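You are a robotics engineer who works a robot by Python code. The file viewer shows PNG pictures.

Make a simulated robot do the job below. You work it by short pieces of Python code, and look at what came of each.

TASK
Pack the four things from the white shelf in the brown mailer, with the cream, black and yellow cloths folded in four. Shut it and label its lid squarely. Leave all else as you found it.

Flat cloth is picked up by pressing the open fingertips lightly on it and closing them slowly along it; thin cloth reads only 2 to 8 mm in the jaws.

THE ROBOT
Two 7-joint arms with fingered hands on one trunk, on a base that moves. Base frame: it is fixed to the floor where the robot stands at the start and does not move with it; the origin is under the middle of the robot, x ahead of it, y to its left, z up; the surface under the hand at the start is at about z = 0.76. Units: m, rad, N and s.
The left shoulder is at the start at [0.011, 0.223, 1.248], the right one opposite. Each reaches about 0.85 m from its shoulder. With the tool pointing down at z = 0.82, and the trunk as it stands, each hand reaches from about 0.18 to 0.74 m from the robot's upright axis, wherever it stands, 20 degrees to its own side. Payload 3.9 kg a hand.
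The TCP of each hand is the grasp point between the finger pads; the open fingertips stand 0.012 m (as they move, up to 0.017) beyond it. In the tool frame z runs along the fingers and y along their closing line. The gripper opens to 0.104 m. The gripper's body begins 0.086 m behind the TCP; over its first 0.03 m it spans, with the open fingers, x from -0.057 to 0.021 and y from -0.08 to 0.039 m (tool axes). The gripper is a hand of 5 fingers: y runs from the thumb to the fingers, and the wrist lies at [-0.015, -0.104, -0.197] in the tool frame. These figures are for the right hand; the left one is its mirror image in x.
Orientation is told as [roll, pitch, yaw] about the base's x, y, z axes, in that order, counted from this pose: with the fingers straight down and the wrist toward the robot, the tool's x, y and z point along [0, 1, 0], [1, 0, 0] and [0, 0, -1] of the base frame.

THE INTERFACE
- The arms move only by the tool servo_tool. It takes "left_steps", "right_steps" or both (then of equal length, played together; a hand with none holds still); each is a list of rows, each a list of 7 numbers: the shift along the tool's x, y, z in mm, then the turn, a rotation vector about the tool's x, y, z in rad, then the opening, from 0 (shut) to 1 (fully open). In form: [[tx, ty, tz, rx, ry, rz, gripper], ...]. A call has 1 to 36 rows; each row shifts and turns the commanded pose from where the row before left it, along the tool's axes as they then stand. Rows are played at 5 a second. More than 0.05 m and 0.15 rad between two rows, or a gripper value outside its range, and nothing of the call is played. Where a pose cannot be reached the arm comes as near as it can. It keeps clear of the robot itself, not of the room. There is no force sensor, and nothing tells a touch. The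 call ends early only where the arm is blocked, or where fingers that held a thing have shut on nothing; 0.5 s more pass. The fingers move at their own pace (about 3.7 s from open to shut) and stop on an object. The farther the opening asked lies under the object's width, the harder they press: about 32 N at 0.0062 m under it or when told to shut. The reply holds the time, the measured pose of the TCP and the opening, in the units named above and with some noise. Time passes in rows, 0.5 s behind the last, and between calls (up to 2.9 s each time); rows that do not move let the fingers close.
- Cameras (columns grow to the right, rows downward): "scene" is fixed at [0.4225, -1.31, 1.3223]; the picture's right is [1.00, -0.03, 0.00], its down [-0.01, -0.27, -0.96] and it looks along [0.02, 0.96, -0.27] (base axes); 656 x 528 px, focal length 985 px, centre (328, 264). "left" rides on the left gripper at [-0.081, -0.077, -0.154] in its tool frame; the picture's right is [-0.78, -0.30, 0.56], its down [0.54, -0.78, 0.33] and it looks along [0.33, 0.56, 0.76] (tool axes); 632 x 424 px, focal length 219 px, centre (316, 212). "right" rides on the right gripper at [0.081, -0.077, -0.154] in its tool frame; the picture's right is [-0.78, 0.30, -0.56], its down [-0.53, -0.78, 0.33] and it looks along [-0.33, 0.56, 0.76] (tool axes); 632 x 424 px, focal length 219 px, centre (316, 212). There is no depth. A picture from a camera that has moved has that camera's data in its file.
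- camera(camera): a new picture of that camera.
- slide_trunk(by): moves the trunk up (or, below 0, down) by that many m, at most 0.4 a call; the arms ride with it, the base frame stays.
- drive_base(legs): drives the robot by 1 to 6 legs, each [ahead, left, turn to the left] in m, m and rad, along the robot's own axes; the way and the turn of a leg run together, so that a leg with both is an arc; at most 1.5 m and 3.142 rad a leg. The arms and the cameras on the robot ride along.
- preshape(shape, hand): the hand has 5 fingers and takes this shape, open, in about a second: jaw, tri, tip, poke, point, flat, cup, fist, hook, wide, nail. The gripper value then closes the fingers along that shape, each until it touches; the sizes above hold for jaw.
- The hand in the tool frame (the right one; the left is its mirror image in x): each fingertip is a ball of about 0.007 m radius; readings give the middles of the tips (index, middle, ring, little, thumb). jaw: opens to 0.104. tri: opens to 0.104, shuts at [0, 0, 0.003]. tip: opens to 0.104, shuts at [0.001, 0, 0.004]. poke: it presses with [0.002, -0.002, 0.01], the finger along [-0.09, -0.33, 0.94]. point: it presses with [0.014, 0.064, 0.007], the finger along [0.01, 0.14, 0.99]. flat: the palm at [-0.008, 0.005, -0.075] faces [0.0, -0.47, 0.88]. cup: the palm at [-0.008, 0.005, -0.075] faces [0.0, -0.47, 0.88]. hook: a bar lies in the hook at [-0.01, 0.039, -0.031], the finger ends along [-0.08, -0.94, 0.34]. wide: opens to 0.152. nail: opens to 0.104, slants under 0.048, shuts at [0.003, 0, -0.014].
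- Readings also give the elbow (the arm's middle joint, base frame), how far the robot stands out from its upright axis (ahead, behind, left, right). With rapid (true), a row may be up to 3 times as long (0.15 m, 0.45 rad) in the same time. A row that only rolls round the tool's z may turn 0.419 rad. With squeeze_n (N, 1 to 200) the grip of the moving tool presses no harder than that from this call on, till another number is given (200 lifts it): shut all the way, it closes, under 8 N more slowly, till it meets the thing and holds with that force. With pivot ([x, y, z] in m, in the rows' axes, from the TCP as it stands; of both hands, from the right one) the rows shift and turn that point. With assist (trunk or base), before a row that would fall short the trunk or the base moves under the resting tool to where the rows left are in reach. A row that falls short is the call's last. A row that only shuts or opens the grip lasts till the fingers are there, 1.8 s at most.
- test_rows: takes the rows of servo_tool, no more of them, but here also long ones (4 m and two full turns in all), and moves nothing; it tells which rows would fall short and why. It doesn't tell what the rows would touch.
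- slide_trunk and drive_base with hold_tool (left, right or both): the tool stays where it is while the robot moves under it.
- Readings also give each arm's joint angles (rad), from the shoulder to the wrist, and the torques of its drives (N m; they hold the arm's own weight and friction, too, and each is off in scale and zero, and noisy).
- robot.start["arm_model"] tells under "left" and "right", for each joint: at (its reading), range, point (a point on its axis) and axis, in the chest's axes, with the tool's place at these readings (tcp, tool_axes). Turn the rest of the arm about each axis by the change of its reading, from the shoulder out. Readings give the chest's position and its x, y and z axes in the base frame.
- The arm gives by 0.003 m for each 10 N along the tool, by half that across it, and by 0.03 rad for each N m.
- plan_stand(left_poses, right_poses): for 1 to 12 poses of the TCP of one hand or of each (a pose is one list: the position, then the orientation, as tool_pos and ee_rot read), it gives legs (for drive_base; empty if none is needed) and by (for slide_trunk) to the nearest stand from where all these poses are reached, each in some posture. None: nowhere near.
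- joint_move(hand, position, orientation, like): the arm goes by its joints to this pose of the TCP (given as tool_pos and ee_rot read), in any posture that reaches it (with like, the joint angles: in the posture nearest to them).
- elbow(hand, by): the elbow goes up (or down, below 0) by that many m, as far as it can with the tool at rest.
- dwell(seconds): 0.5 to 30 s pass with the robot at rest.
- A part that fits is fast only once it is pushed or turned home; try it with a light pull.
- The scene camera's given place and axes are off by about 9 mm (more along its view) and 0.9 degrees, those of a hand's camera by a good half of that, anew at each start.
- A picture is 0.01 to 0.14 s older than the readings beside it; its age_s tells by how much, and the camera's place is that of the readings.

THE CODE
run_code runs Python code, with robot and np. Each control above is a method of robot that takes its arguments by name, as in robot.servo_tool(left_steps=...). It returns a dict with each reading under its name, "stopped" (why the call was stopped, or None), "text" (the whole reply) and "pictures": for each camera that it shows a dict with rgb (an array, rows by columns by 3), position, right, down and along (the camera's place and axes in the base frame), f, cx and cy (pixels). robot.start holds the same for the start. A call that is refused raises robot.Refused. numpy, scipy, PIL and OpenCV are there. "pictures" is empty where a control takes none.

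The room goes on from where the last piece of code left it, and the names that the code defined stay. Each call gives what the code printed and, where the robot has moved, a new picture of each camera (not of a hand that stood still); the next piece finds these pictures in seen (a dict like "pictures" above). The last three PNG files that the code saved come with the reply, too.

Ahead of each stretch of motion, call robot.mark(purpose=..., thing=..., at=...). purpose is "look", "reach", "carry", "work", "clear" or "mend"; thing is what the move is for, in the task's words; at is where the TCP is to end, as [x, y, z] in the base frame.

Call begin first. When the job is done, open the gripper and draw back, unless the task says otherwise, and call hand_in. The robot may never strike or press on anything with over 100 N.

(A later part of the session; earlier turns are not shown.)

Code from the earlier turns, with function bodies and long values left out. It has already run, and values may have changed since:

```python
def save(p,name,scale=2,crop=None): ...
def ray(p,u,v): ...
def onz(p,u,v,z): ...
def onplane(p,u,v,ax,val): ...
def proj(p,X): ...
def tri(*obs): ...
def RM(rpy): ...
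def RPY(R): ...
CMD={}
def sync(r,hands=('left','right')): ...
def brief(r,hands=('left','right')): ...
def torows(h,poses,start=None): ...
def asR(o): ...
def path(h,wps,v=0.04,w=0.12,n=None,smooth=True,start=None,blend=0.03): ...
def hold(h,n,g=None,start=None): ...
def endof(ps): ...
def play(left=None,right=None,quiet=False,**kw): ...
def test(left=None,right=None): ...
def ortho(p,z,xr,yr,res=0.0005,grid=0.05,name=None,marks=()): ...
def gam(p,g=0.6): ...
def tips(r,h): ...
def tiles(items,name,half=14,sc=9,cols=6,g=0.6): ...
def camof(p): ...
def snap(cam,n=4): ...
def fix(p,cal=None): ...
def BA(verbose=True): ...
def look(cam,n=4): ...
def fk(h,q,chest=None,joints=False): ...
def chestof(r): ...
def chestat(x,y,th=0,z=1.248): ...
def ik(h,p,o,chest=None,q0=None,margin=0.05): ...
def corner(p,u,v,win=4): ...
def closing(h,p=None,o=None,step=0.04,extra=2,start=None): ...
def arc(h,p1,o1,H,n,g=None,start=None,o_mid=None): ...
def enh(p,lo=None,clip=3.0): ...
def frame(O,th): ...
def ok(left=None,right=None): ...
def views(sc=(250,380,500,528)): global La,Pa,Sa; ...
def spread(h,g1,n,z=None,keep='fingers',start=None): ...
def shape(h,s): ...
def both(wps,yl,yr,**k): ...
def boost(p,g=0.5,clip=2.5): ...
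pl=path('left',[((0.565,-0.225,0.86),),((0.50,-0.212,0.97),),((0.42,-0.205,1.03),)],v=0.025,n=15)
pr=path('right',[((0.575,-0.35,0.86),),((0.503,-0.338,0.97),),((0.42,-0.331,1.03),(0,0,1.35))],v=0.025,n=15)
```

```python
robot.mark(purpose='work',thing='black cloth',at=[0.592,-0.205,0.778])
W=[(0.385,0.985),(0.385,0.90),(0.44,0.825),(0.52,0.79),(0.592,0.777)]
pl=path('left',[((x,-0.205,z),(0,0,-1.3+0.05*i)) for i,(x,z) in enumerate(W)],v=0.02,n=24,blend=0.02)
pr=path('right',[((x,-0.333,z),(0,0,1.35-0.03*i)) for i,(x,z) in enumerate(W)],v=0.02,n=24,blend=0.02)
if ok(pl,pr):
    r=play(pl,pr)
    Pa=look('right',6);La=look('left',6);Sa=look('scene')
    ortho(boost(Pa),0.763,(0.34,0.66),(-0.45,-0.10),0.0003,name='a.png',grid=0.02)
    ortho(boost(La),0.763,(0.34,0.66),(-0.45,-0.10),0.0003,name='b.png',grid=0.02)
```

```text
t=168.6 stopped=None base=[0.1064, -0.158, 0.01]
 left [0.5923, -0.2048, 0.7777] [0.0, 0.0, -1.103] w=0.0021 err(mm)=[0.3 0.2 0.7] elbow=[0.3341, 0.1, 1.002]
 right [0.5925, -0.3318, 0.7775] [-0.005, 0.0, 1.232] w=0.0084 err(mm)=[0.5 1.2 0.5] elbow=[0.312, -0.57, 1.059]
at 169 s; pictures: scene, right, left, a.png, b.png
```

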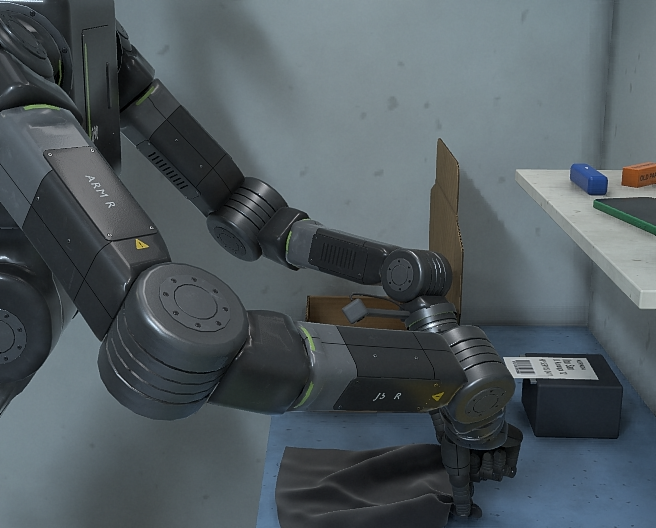

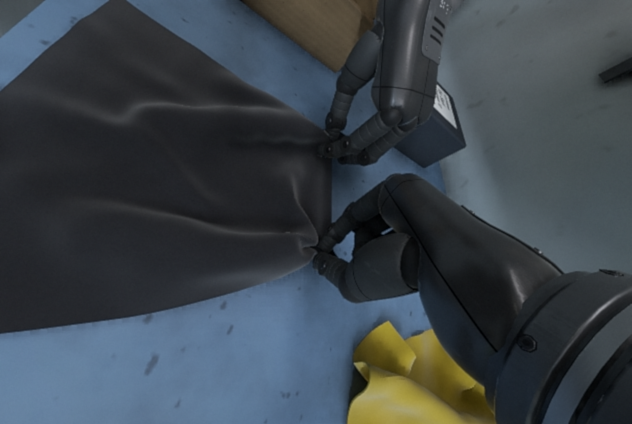

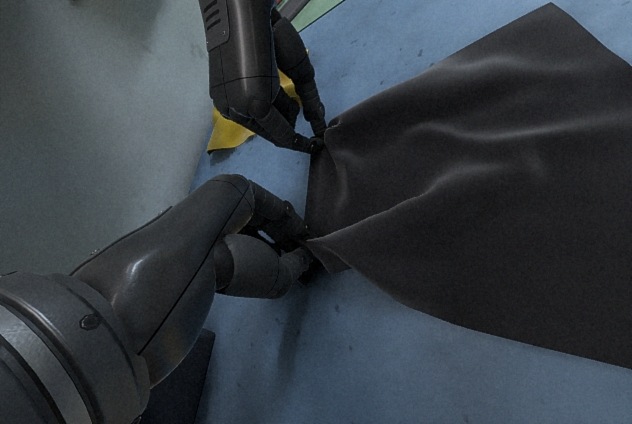

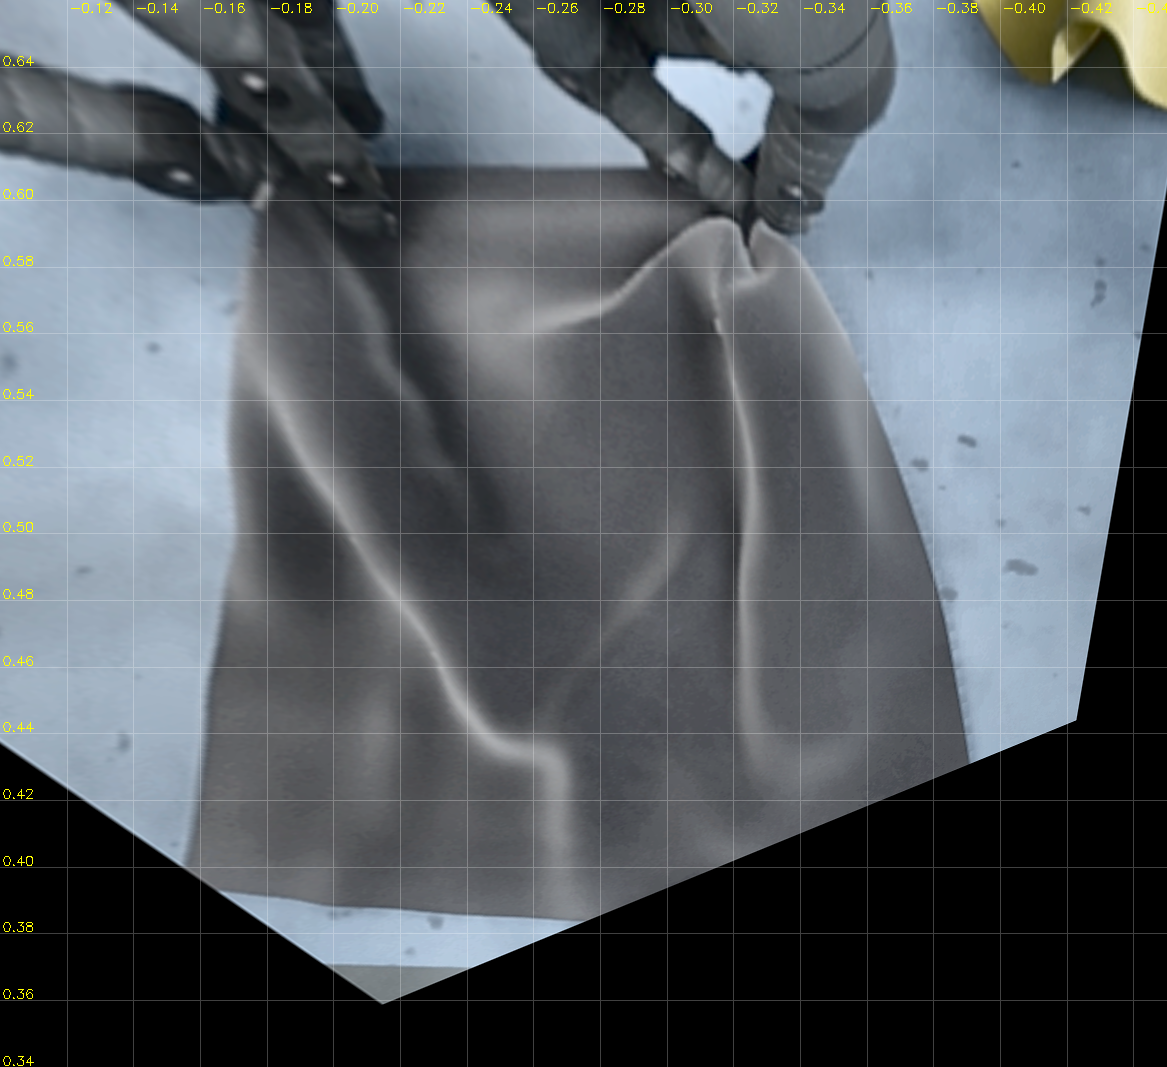

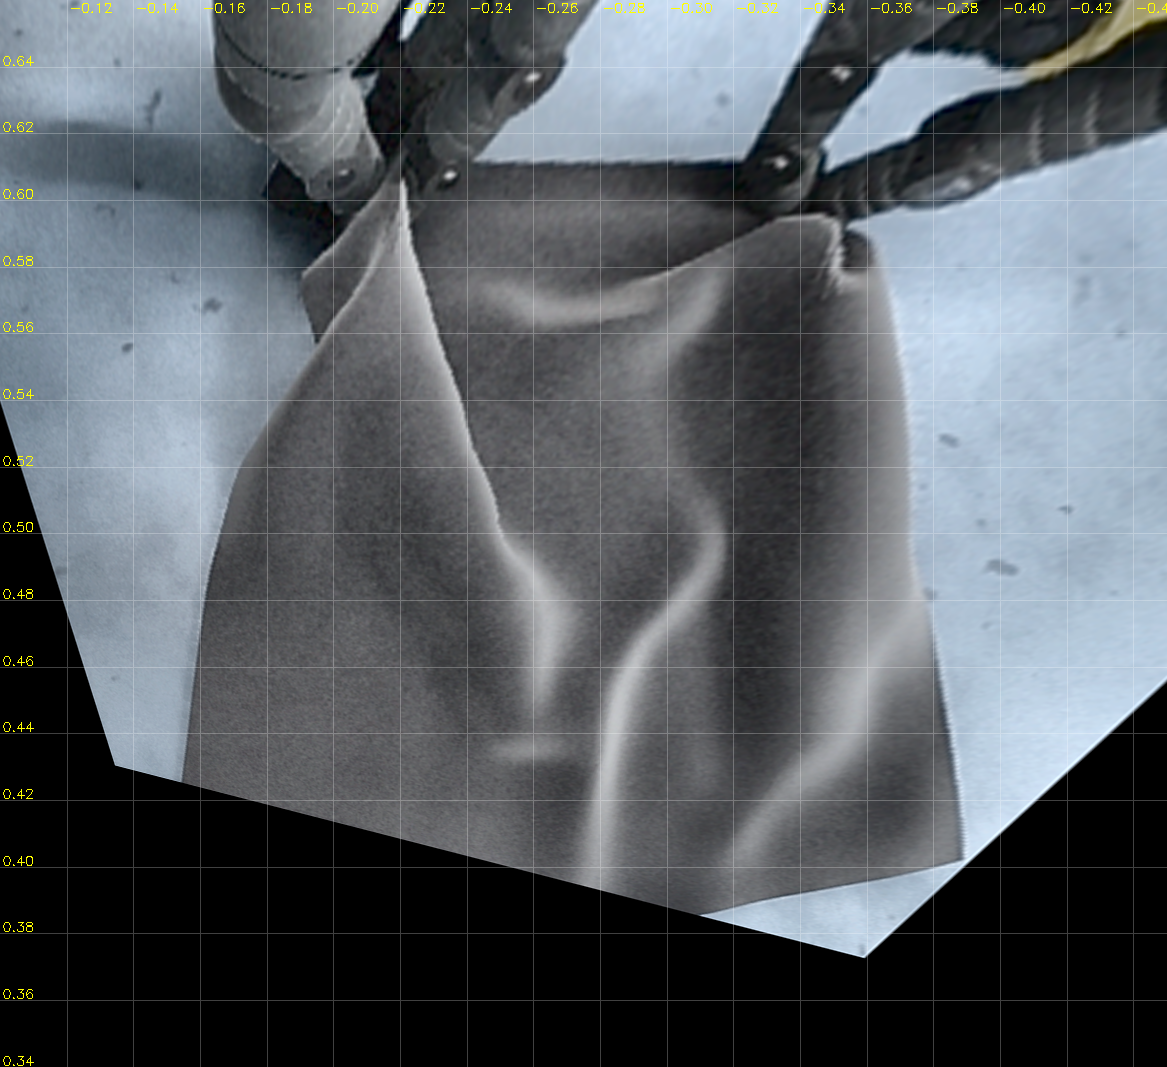

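```python
robot.mark(purpose='work',thing='black cloth',at=[0.59,-0.18,0.772])
pl=path('left',[((0.592,-0.205,0.7712),(0,0,-1.15))],n=3); pr=path('right',[((0.592,-0.333,0.7712),(0,0,1.5))],n=3)
pl+=spread('left',0.48,12,start=endof(pl)); pr+=spread('right',0.58,12,start=endof(pr))
pl+=path('left',[(pl[-1][0]+[0,0,0.025],),((0.515,-0.175,0.84),(0,0,-0.6),0.42)],start=endof(pl),n=9)
pr+=path('right',[(pr[-1][0]+[0,0,0.025],),((0.515,-0.37,0.84),(0,0,0.7),0.42)],start=endof(pr),n=9)
if ok(pl,pr):
    r=play(pl,pr)
    Pa=look('right',6);La=look('left',6);Sa=look('scene')
    ortho(boost(Pa),0.763,(0.34,0.66),(-0.45,-0.10),0.0003,name='a.png',grid=0.02)
    ortho(boost(La),0.763,(0.34,0.66),(-0.45,-0.10),0.0003,name='b.png',grid=0.02)
    save(boost(Sa),'c.png',4,(260,400,520,528))
```

```text
t=174.1 stopped=None base=[0.1064, -0.158, 0.01]
 left [0.515, -0.1737, 0.8408] [-0.002, -0.003, -0.595] w=0.0437 err(mm)=[0.  1.3 0.8] elbow=[0.264, 0.137, 0.961]
 right [0.5148, -0.369, 0.8408] [-0.002, 0.0, 0.7] w=0.0441 err(mm)=[-0.2  1.   0.8] elbow=[0.231, -0.653, 1.1001]
at 174 s; pictures: scene, right, left, a.png, b.png, c.png
```

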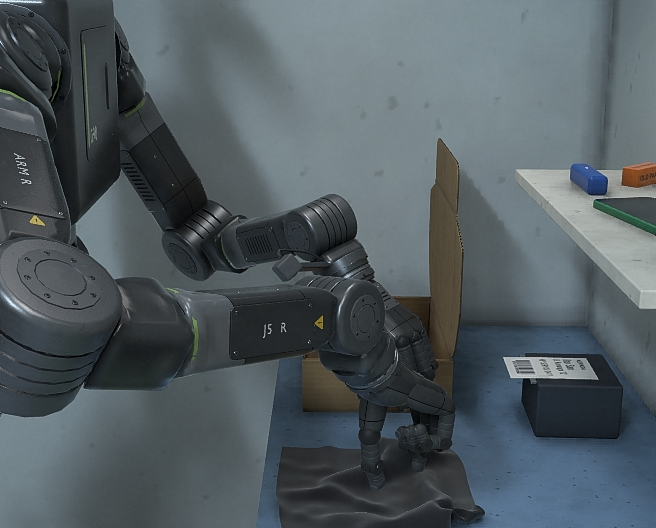

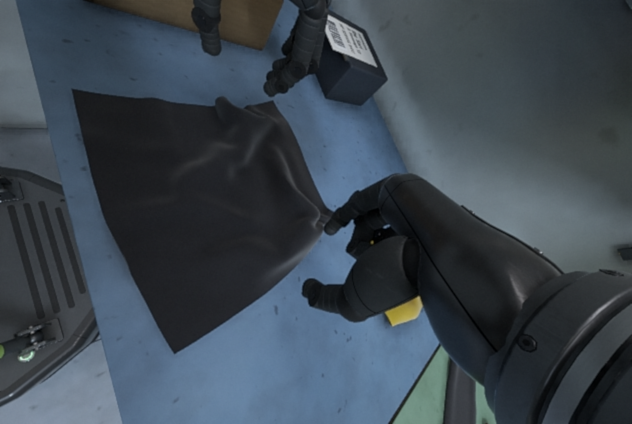

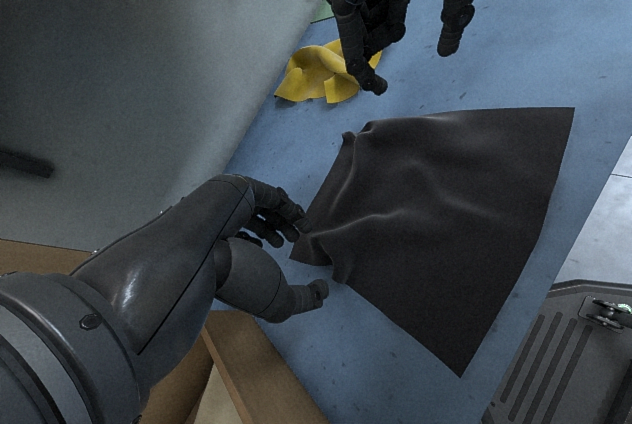

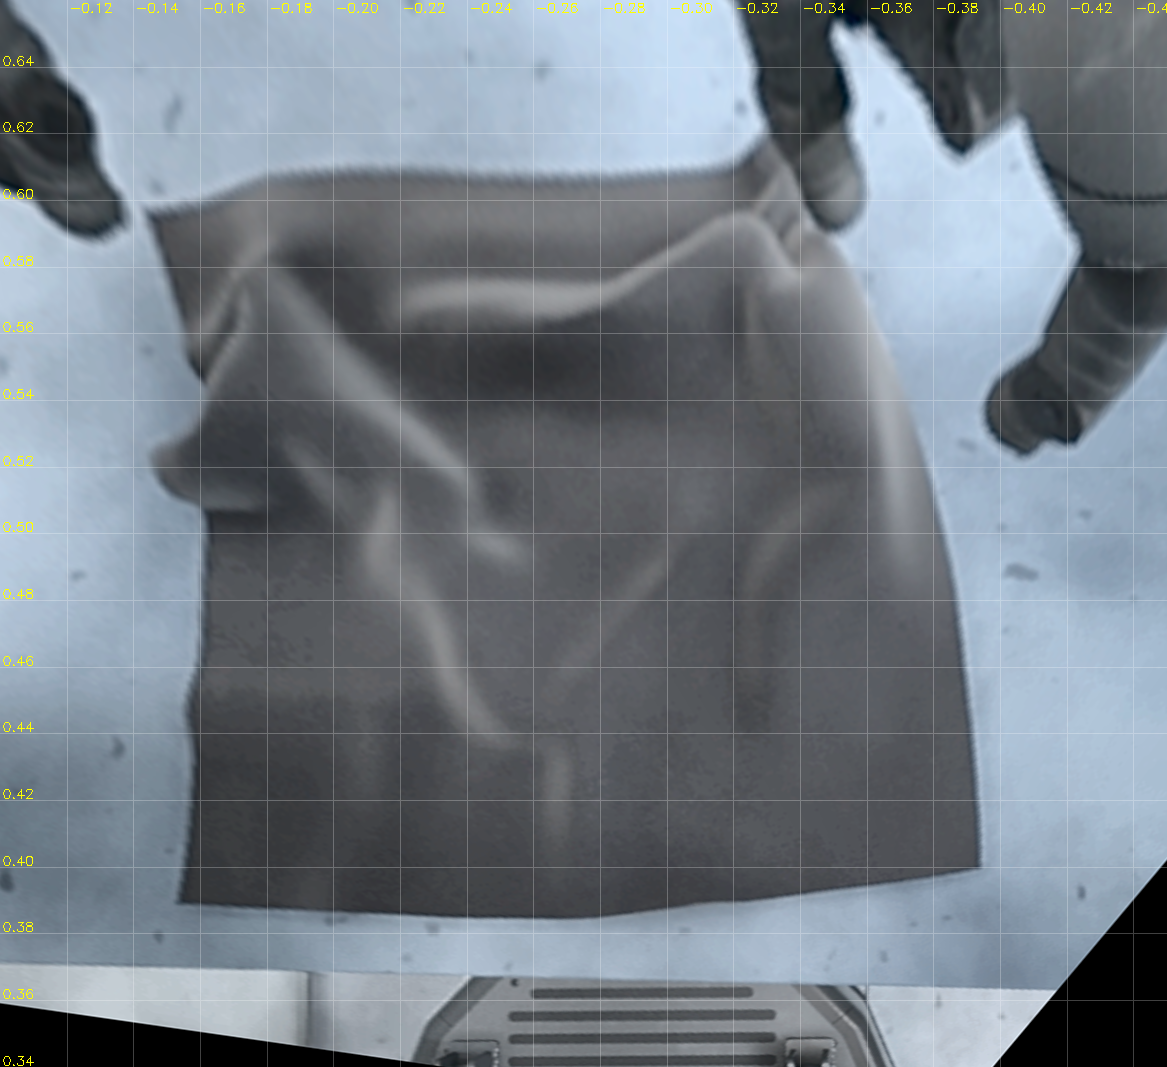

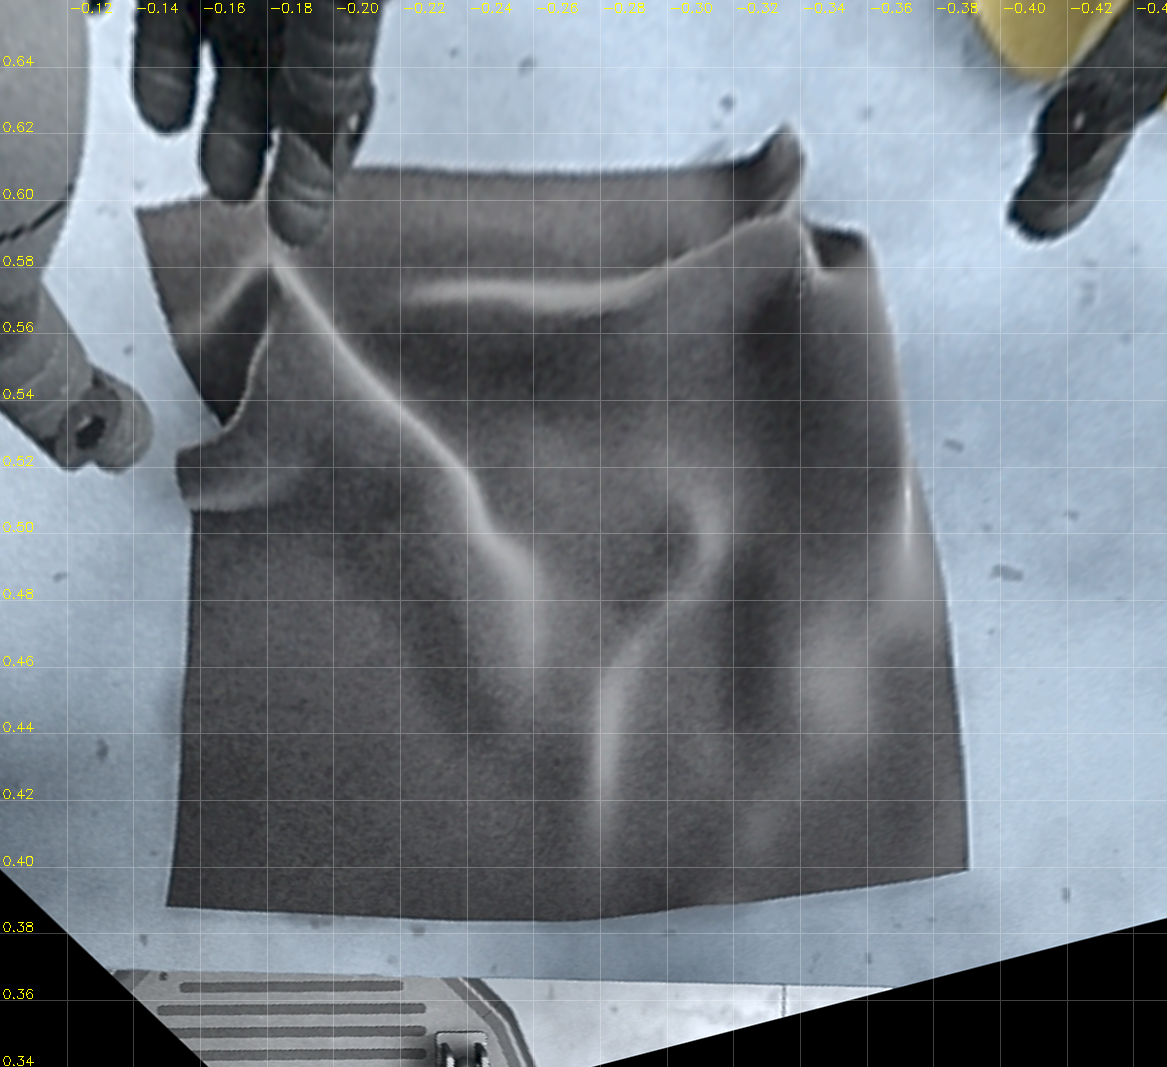

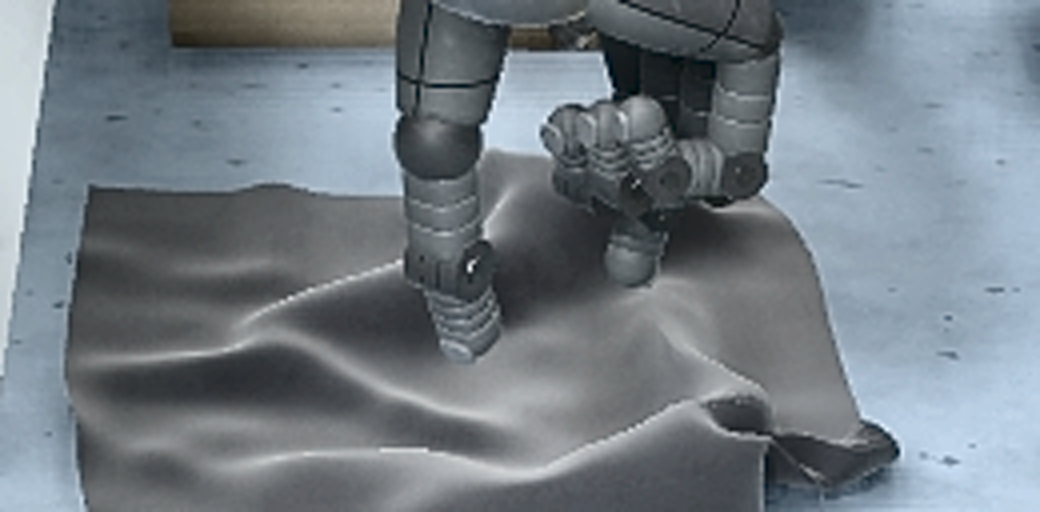

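```python
robot.mark(purpose='reach',thing='black cloth',at=[0.510,-0.178,0.77])
pl=path('left',[((0.510,-0.178,0.79),(0,-0.005,-0.15),0.42)],n=7); pr=path('right',[((0.518,-0.358,0.79),(0,-0.005,0.2),0.42)],n=7)
pl+=path('left',[((0.510,-0.178,0.7697),)],n=4,start=endof(pl)); pr+=path('right',[((0.518,-0.358,0.7697),)],n=4,start=endof(pr))
if ok(pl,pr):
    r=play(pl,pr); print(tips(r,'left'),tips(r,'right')[[0,4]])
    robot.mark(purpose='work',thing='black cloth',at=[0.45,-0.175,0.92])
    r=play(closing('left'),closing('right'))
    if min(r['left_gripper_width'],r['right_gripper_width'])>0.0015:
        pl=path('left',[((0.505,-0.177,0.84),),((0.45,-0.172,0.92),)],v=0.02,n=11); pr=path('right',[((0.511,-0.359,0.84),),((0.45,-0.358,0.92),)],v=0.02,n=11)
        if ok(pl,pr): r=play(pl,pr)
    Pa=look('right',6);La=look('left',6);Sa=look('scene')
    save(boost(Pa),'a.png',2);save(boost(La),'b.png',2);save(boost(Sa),'c.png',5,(260,330,450,528))
```

```text
t=176.6 stopped=None base=[0.1064, -0.158, 0.01]
 left [0.51, -0.1768, 0.7723] [-0.002, -0.005, -0.148] w=0.0441 err(mm)=[0.  1.2 2.6] elbow=[0.217, 0.087, 0.934]
 right [0.5176, -0.3562, 0.7722] [0.004, -0.007, 0.204] w=0.0443 err(mm)=[-0.4  1.8  2.5] elbow=[0.21, -0.606, 1.025]
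[[ 0.538  -0.187   0.7688]
 [ 0.5403 -0.1699  0.7681]
 [ 0.5435 -0.1546  0.7715]
 [ 0.548  -0.1396  0.7849]
 [ 0.4798 -0.1726  0.7694]] [[ 0.5456 -0.3502  0.7686]
 [ 0.4891 -0.3624  0.7687]]
t=181.4 stopped=None base=[0.1064, -0.158, 0.01]
 left [0.5101, -0.177, 0.7725] [0.0, -0.005, -0.15] w=0.0038 err(mm)=[0.1 1.  2.8] elbow=[0.217, 0.087, 0.934]
 right [0.5172, -0.3564, 0.7711] [0.004, -0.007, 0.204] w=0.0048 err(mm)=[-0.8  1.6  1.4] elbow=[0.21, -0.606, 1.025]
time: 183.1
left_tool_pos: [0.4937, -0.1748, 0.8551]
left_ee_rot: [-0.002, -0.003, -0.148]
left_gripper_width: 0.0032
left_shape: jaw
left_fingertips: [[-0.0052, 0.0098, 0.0045], [0.0098, 0.009, 0.0032], [0.0267, 0.0047, 0.0003], [0.0422, 0.0059, -0.0116], [-0.0011, 0.0011, -0.001]]
left_joint angles: [0.298, 0.098, -0.857, 1.918, -0.136, -1.543, 0.714]
left_joint torques: [8.17, -3.73, 1.71, 4.9, -0.48, 0.57, 0.04]
left_elbow: [0.226, 0.083, 0.938]
right_tool_pos: [0.4978, -0.3574, 0.856]
right_ee_rot: [0.004, -0.007, 0.202]
right_gripper_width: 0.0
right_shape: tip
right_fingertips: [[0.0021, 0.0051, 0.004], [-0.0097, -0.0038, -0.0496], [-0.0254, -0.0073, -0.0579], [-0.0364, -0.0082, -0.0641], [-0.0017, -0.0032, 0.0022]]
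right_joint angles: [0.382, 0.927, -0.866, 2.143, 0.389, -1.138, 0.862]
right_joint torques: [8.92, 6.81, 6.13, 4.26, -0.44, 0.49, -0.21]
right_elbow: [0.213, -0.633, 1.058]
left joints allow a turn about the tool's z of: [4.014, -0.524]
right joints allow a turn about the tool's z of: [1.571, -3.84]
trunk travel left (down, up): [-0.361, 0.03]
robot x, y, heading: [0.1064, -0.158, 0.01]
stands out: [0.44, 0.33, 0.31, 0.55]
chest position: [0.08, -0.1593, 1.2469]
chest axes: [[1.0, 0.0068, -0.004], [-0.0067, 1.0, 0.0013], [0.0041, -0.0012, 1.0]]
stopped in row 6 (right hand): the held thing left the tool; the commanded pose is now the measured one
t=183.1 stopped=stopped in row 6 (right hand): the held thing left the tool; the commanded pose is now the measured one base=[0.1064, -0.158, 0.01]
 left [0.4937, -0.1748, 0.8551] [-0.002, -0.003, -0.148] w=0.0032 err(mm)=[0. 0. 0.] elbow=[0.226, 0.083, 0.938]
 right [0.4978, -0.3574, 0.856] [0.004, -0.007, 0.202] w=0.0000 err(mm)=[0. 0. 0.] elbow=[0.213, -0.633, 1.058]
at 184 s; pictures: scene, right, left, a.png, b.png, c.png
```

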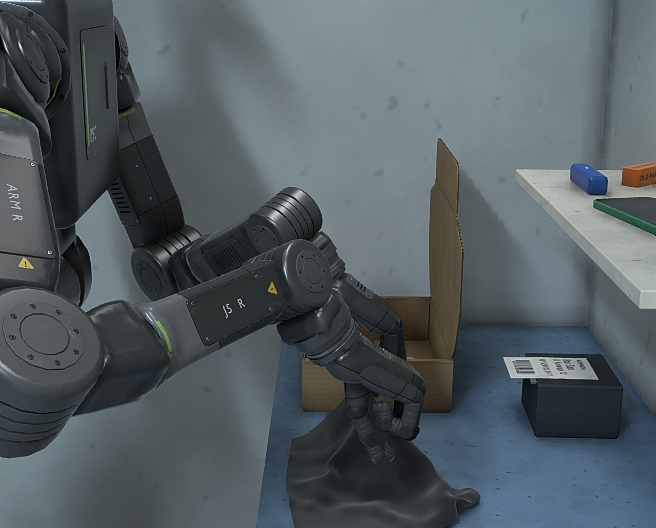

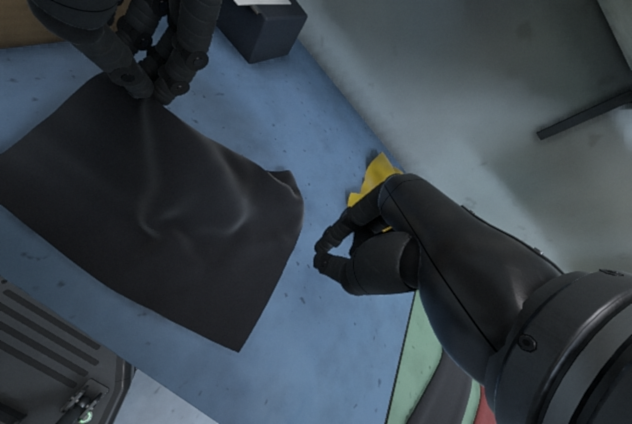

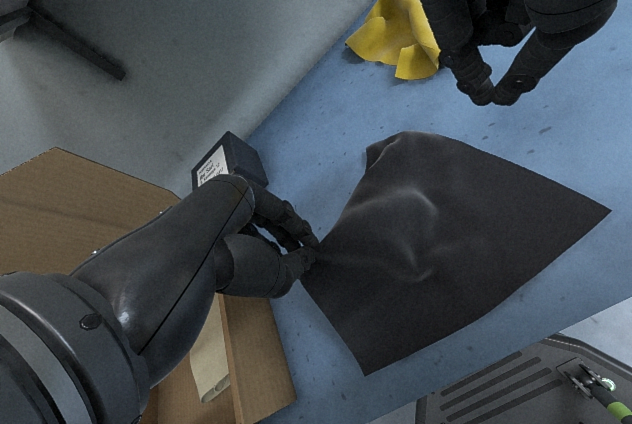

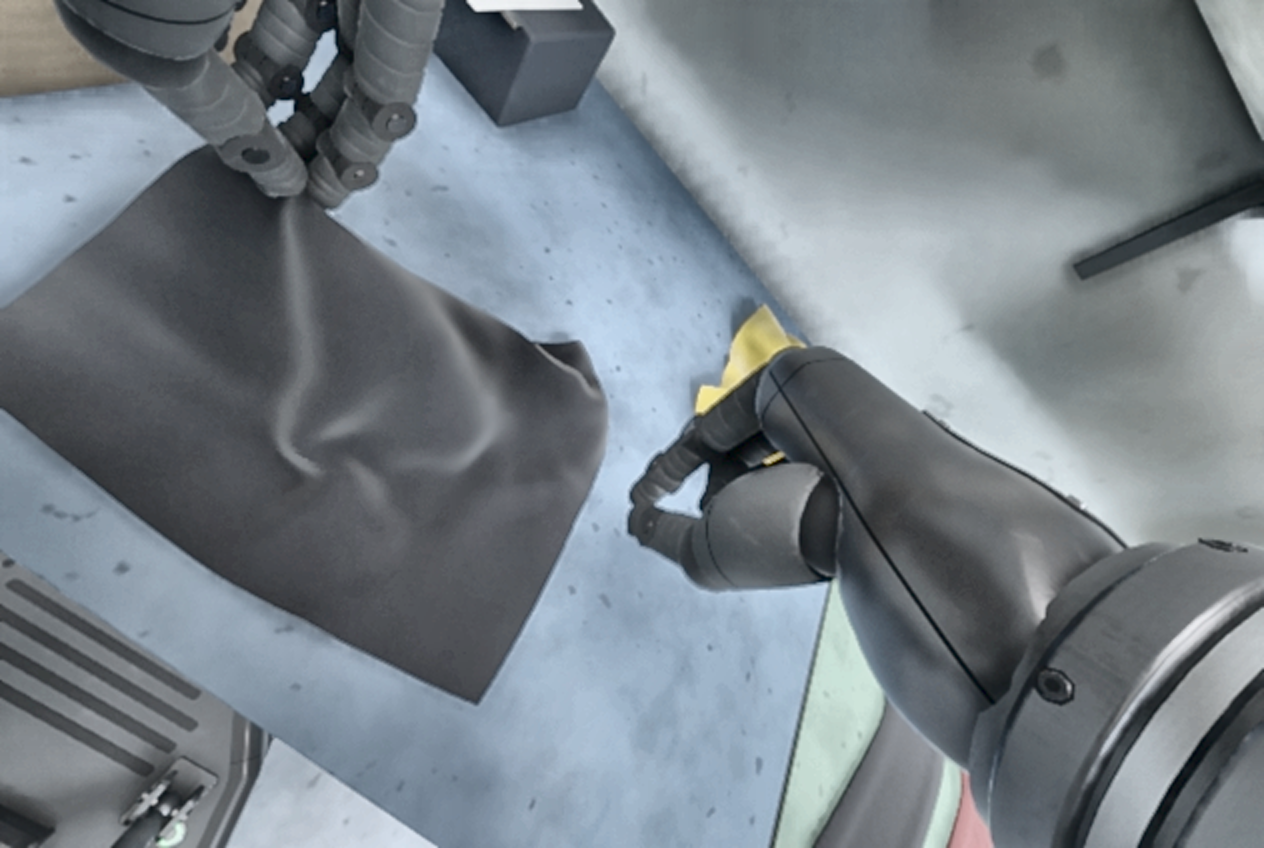

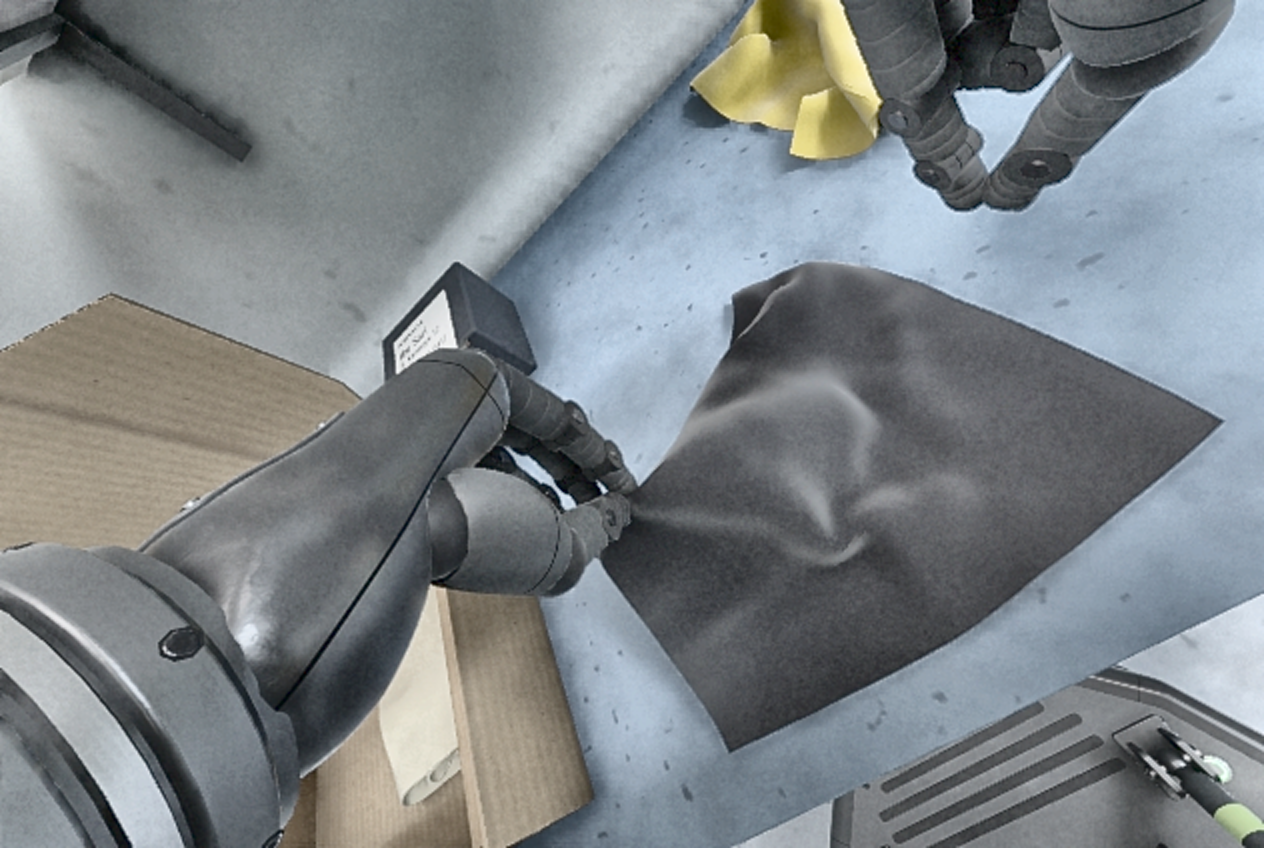

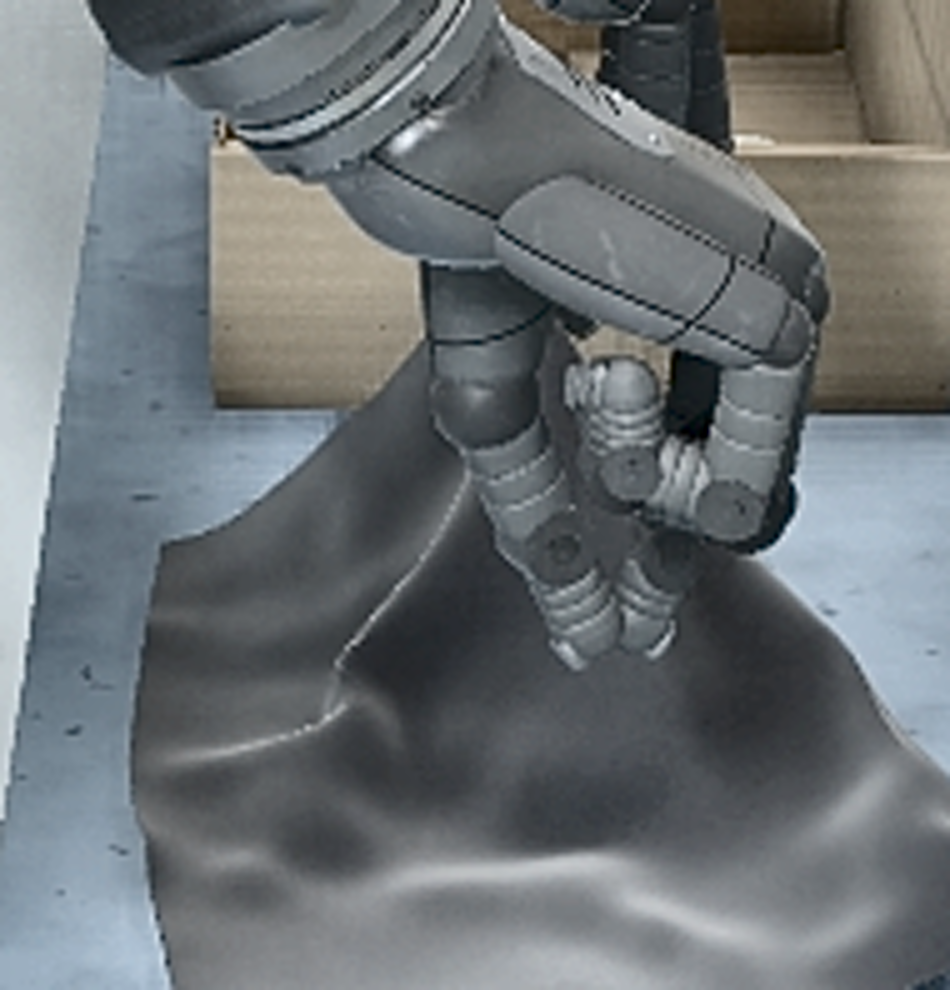

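```python
robot.mark(purpose='mend',thing='black cloth',at=[0.51,-0.335,0.77])
r=shape('right','jaw')
Pa=look('right',6);La=look('left',6)
ortho(boost(Pa),0.763,(0.34,0.66),(-0.45,-0.10),0.0003,name='a.png',grid=0.02)
ortho(boost(La),0.763,(0.34,0.66),(-0.45,-0.10),0.0003,name='b.png',grid=0.02)
```

```text
right jaw None 0.093 [[0.0051, 0.0545, 0.0032], [-0.0098, 0.0502, 0.0037], [-0.0278, 0.0546, 0.0012], [-0.0439, 0.0473, -0.0134], [0.0006, -0.0583, 0.0019]]
at 190 s; pictures: scene, right, a.png, b.png
```

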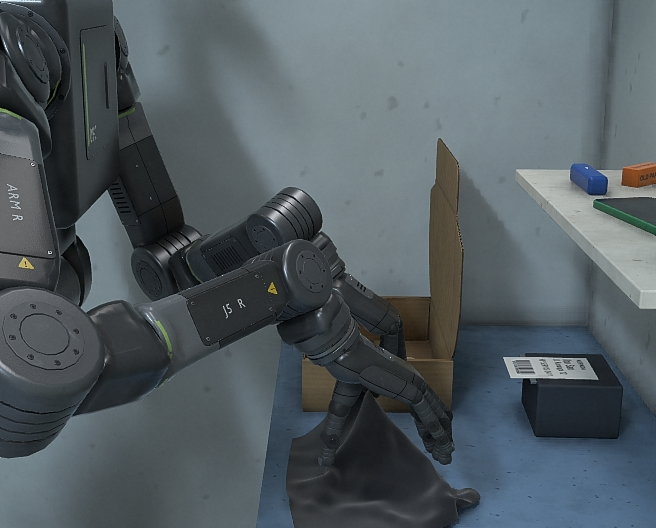

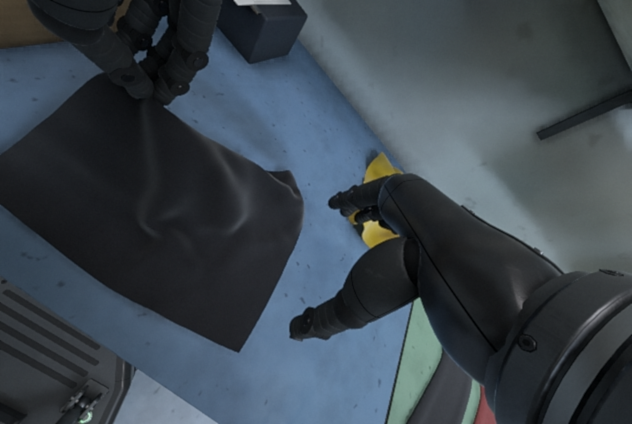

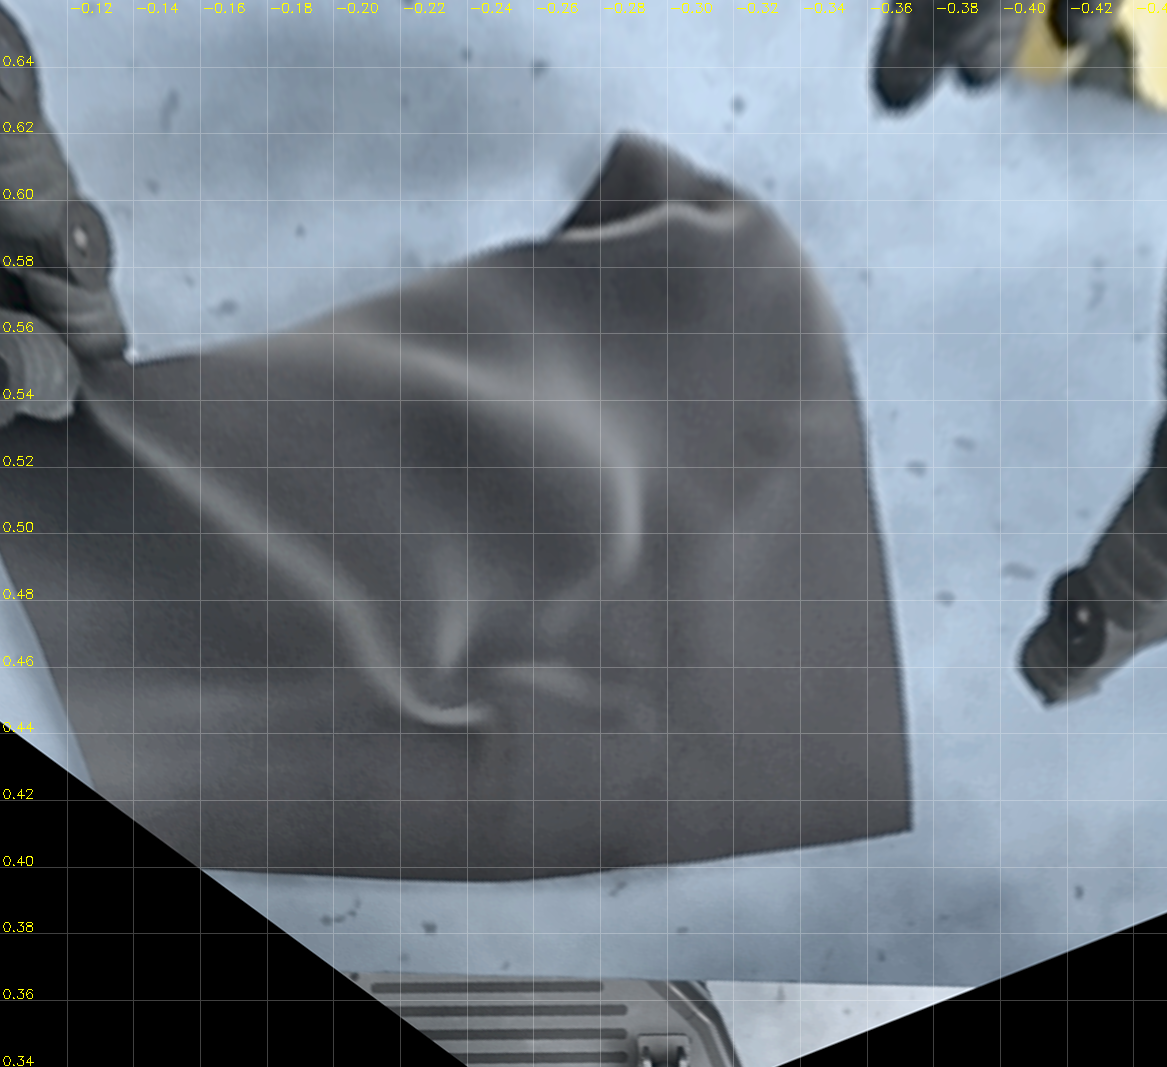

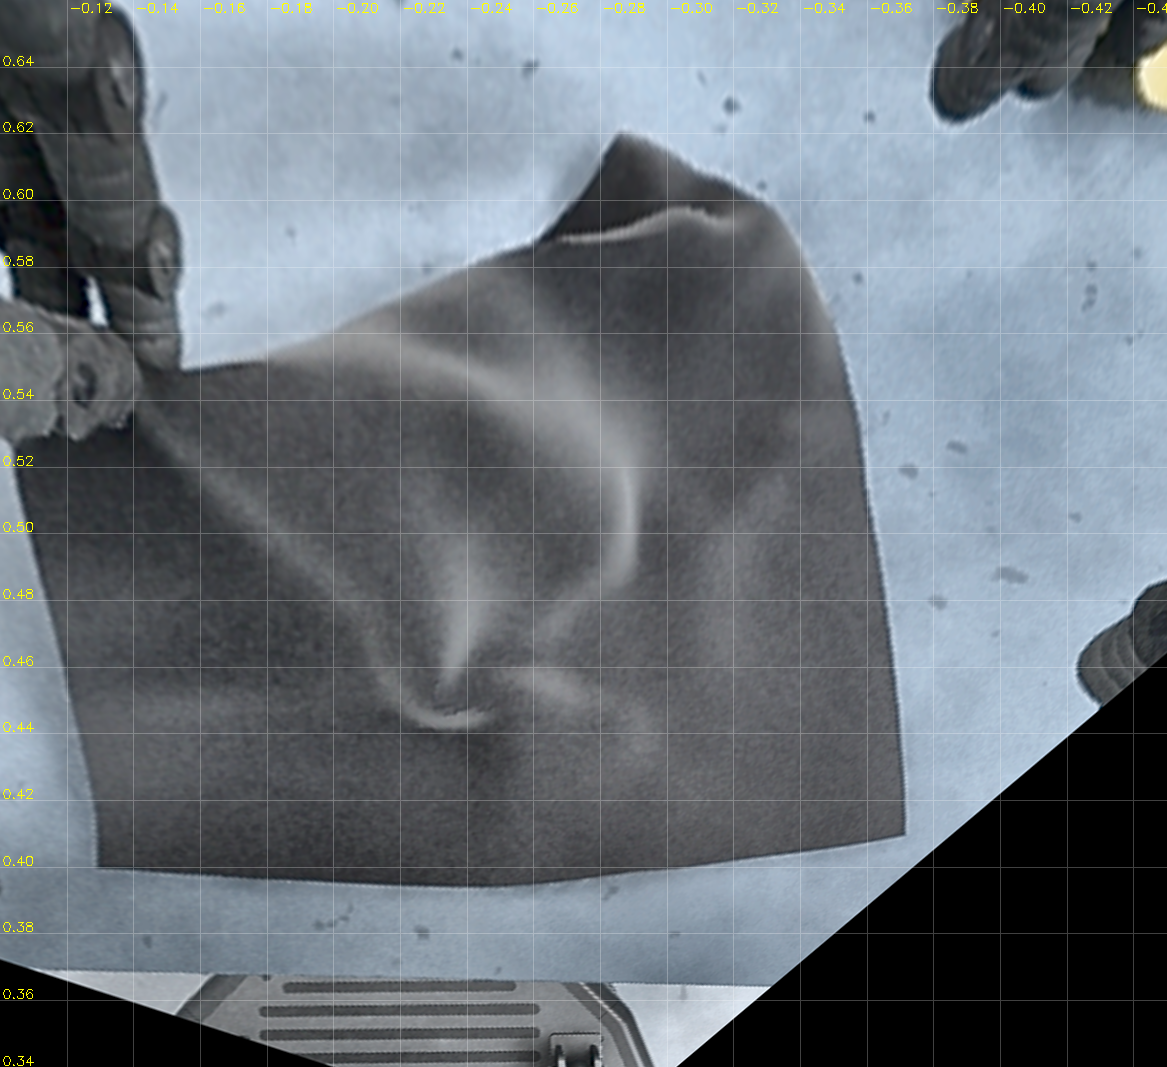

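```python
pr=path('right',[((0.529,-0.334,0.79),(0,-0.008,0.17),0.44)],n=11)
pr+=path('right',[((0.529,-0.334,0.7697),)],n=4,start=endof(pr))
pr+=closing('right',start=endof(pr))
if ok(None,pr):
    r=play(None,pr); print(r['right_fingertips'])
    if r['right_gripper_width']>0.0015:
        robot.mark(purpose='work',thing='black cloth',at=[0.45,-0.165,0.92])
        pl=path('left',[((0.494,-0.165,0.865),),((0.45,-0.162,0.92),)],n=12); pr=path('right',[((0.52,-0.338,0.82),),((0.495,-0.345,0.87),),((0.45,-0.35,0.92),)],v=0.02,n=12)
        if ok(pl,pr): r=play(pl,pr)
    Pa=look('right',6);La=look('left',6);Sa=look('scene')
    save(boost(Pa),'a.png',2);save(boost(La),'b.png',2);save(boost(Sa),'c.png',5,(260,330,450,528))
```

```text
t=200.1 stopped=None base=[0.1064, -0.158, 0.01]
 right [0.5293, -0.3334, 0.7719] [-0.002, -0.014, 0.169] w=0.0063 err(mm)=[0.3 0.6 2.2] elbow=[0.222, -0.585, 1.011]
[[0.0089, 0.0101, 0.0031], [-0.0124, 0.0106, 0.0013], [-0.027, 0.0063, 0.0009], [-0.043, 0.0079, -0.0123], [-0.0016, 0.0087, -0.0046]]
t=203.9 stopped=None base=[0.1064, -0.158, 0.01]
 left [0.4512, -0.1615, 0.9196] [-0.002, -0.003, -0.148] w=0.0032 err(mm)=[ 1.2  0.5 -0.4] elbow=[0.225, 0.08, 0.937]
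 right [0.4509, -0.35, 0.92] [-0.003, -0.01, 0.169] w=0.0061 err(mm)=[ 0.9  0.  -0. ] elbow=[0.207, -0.645, 1.072]
at 205 s; pictures: scene, right, left, a.png, b.png, c.png
```

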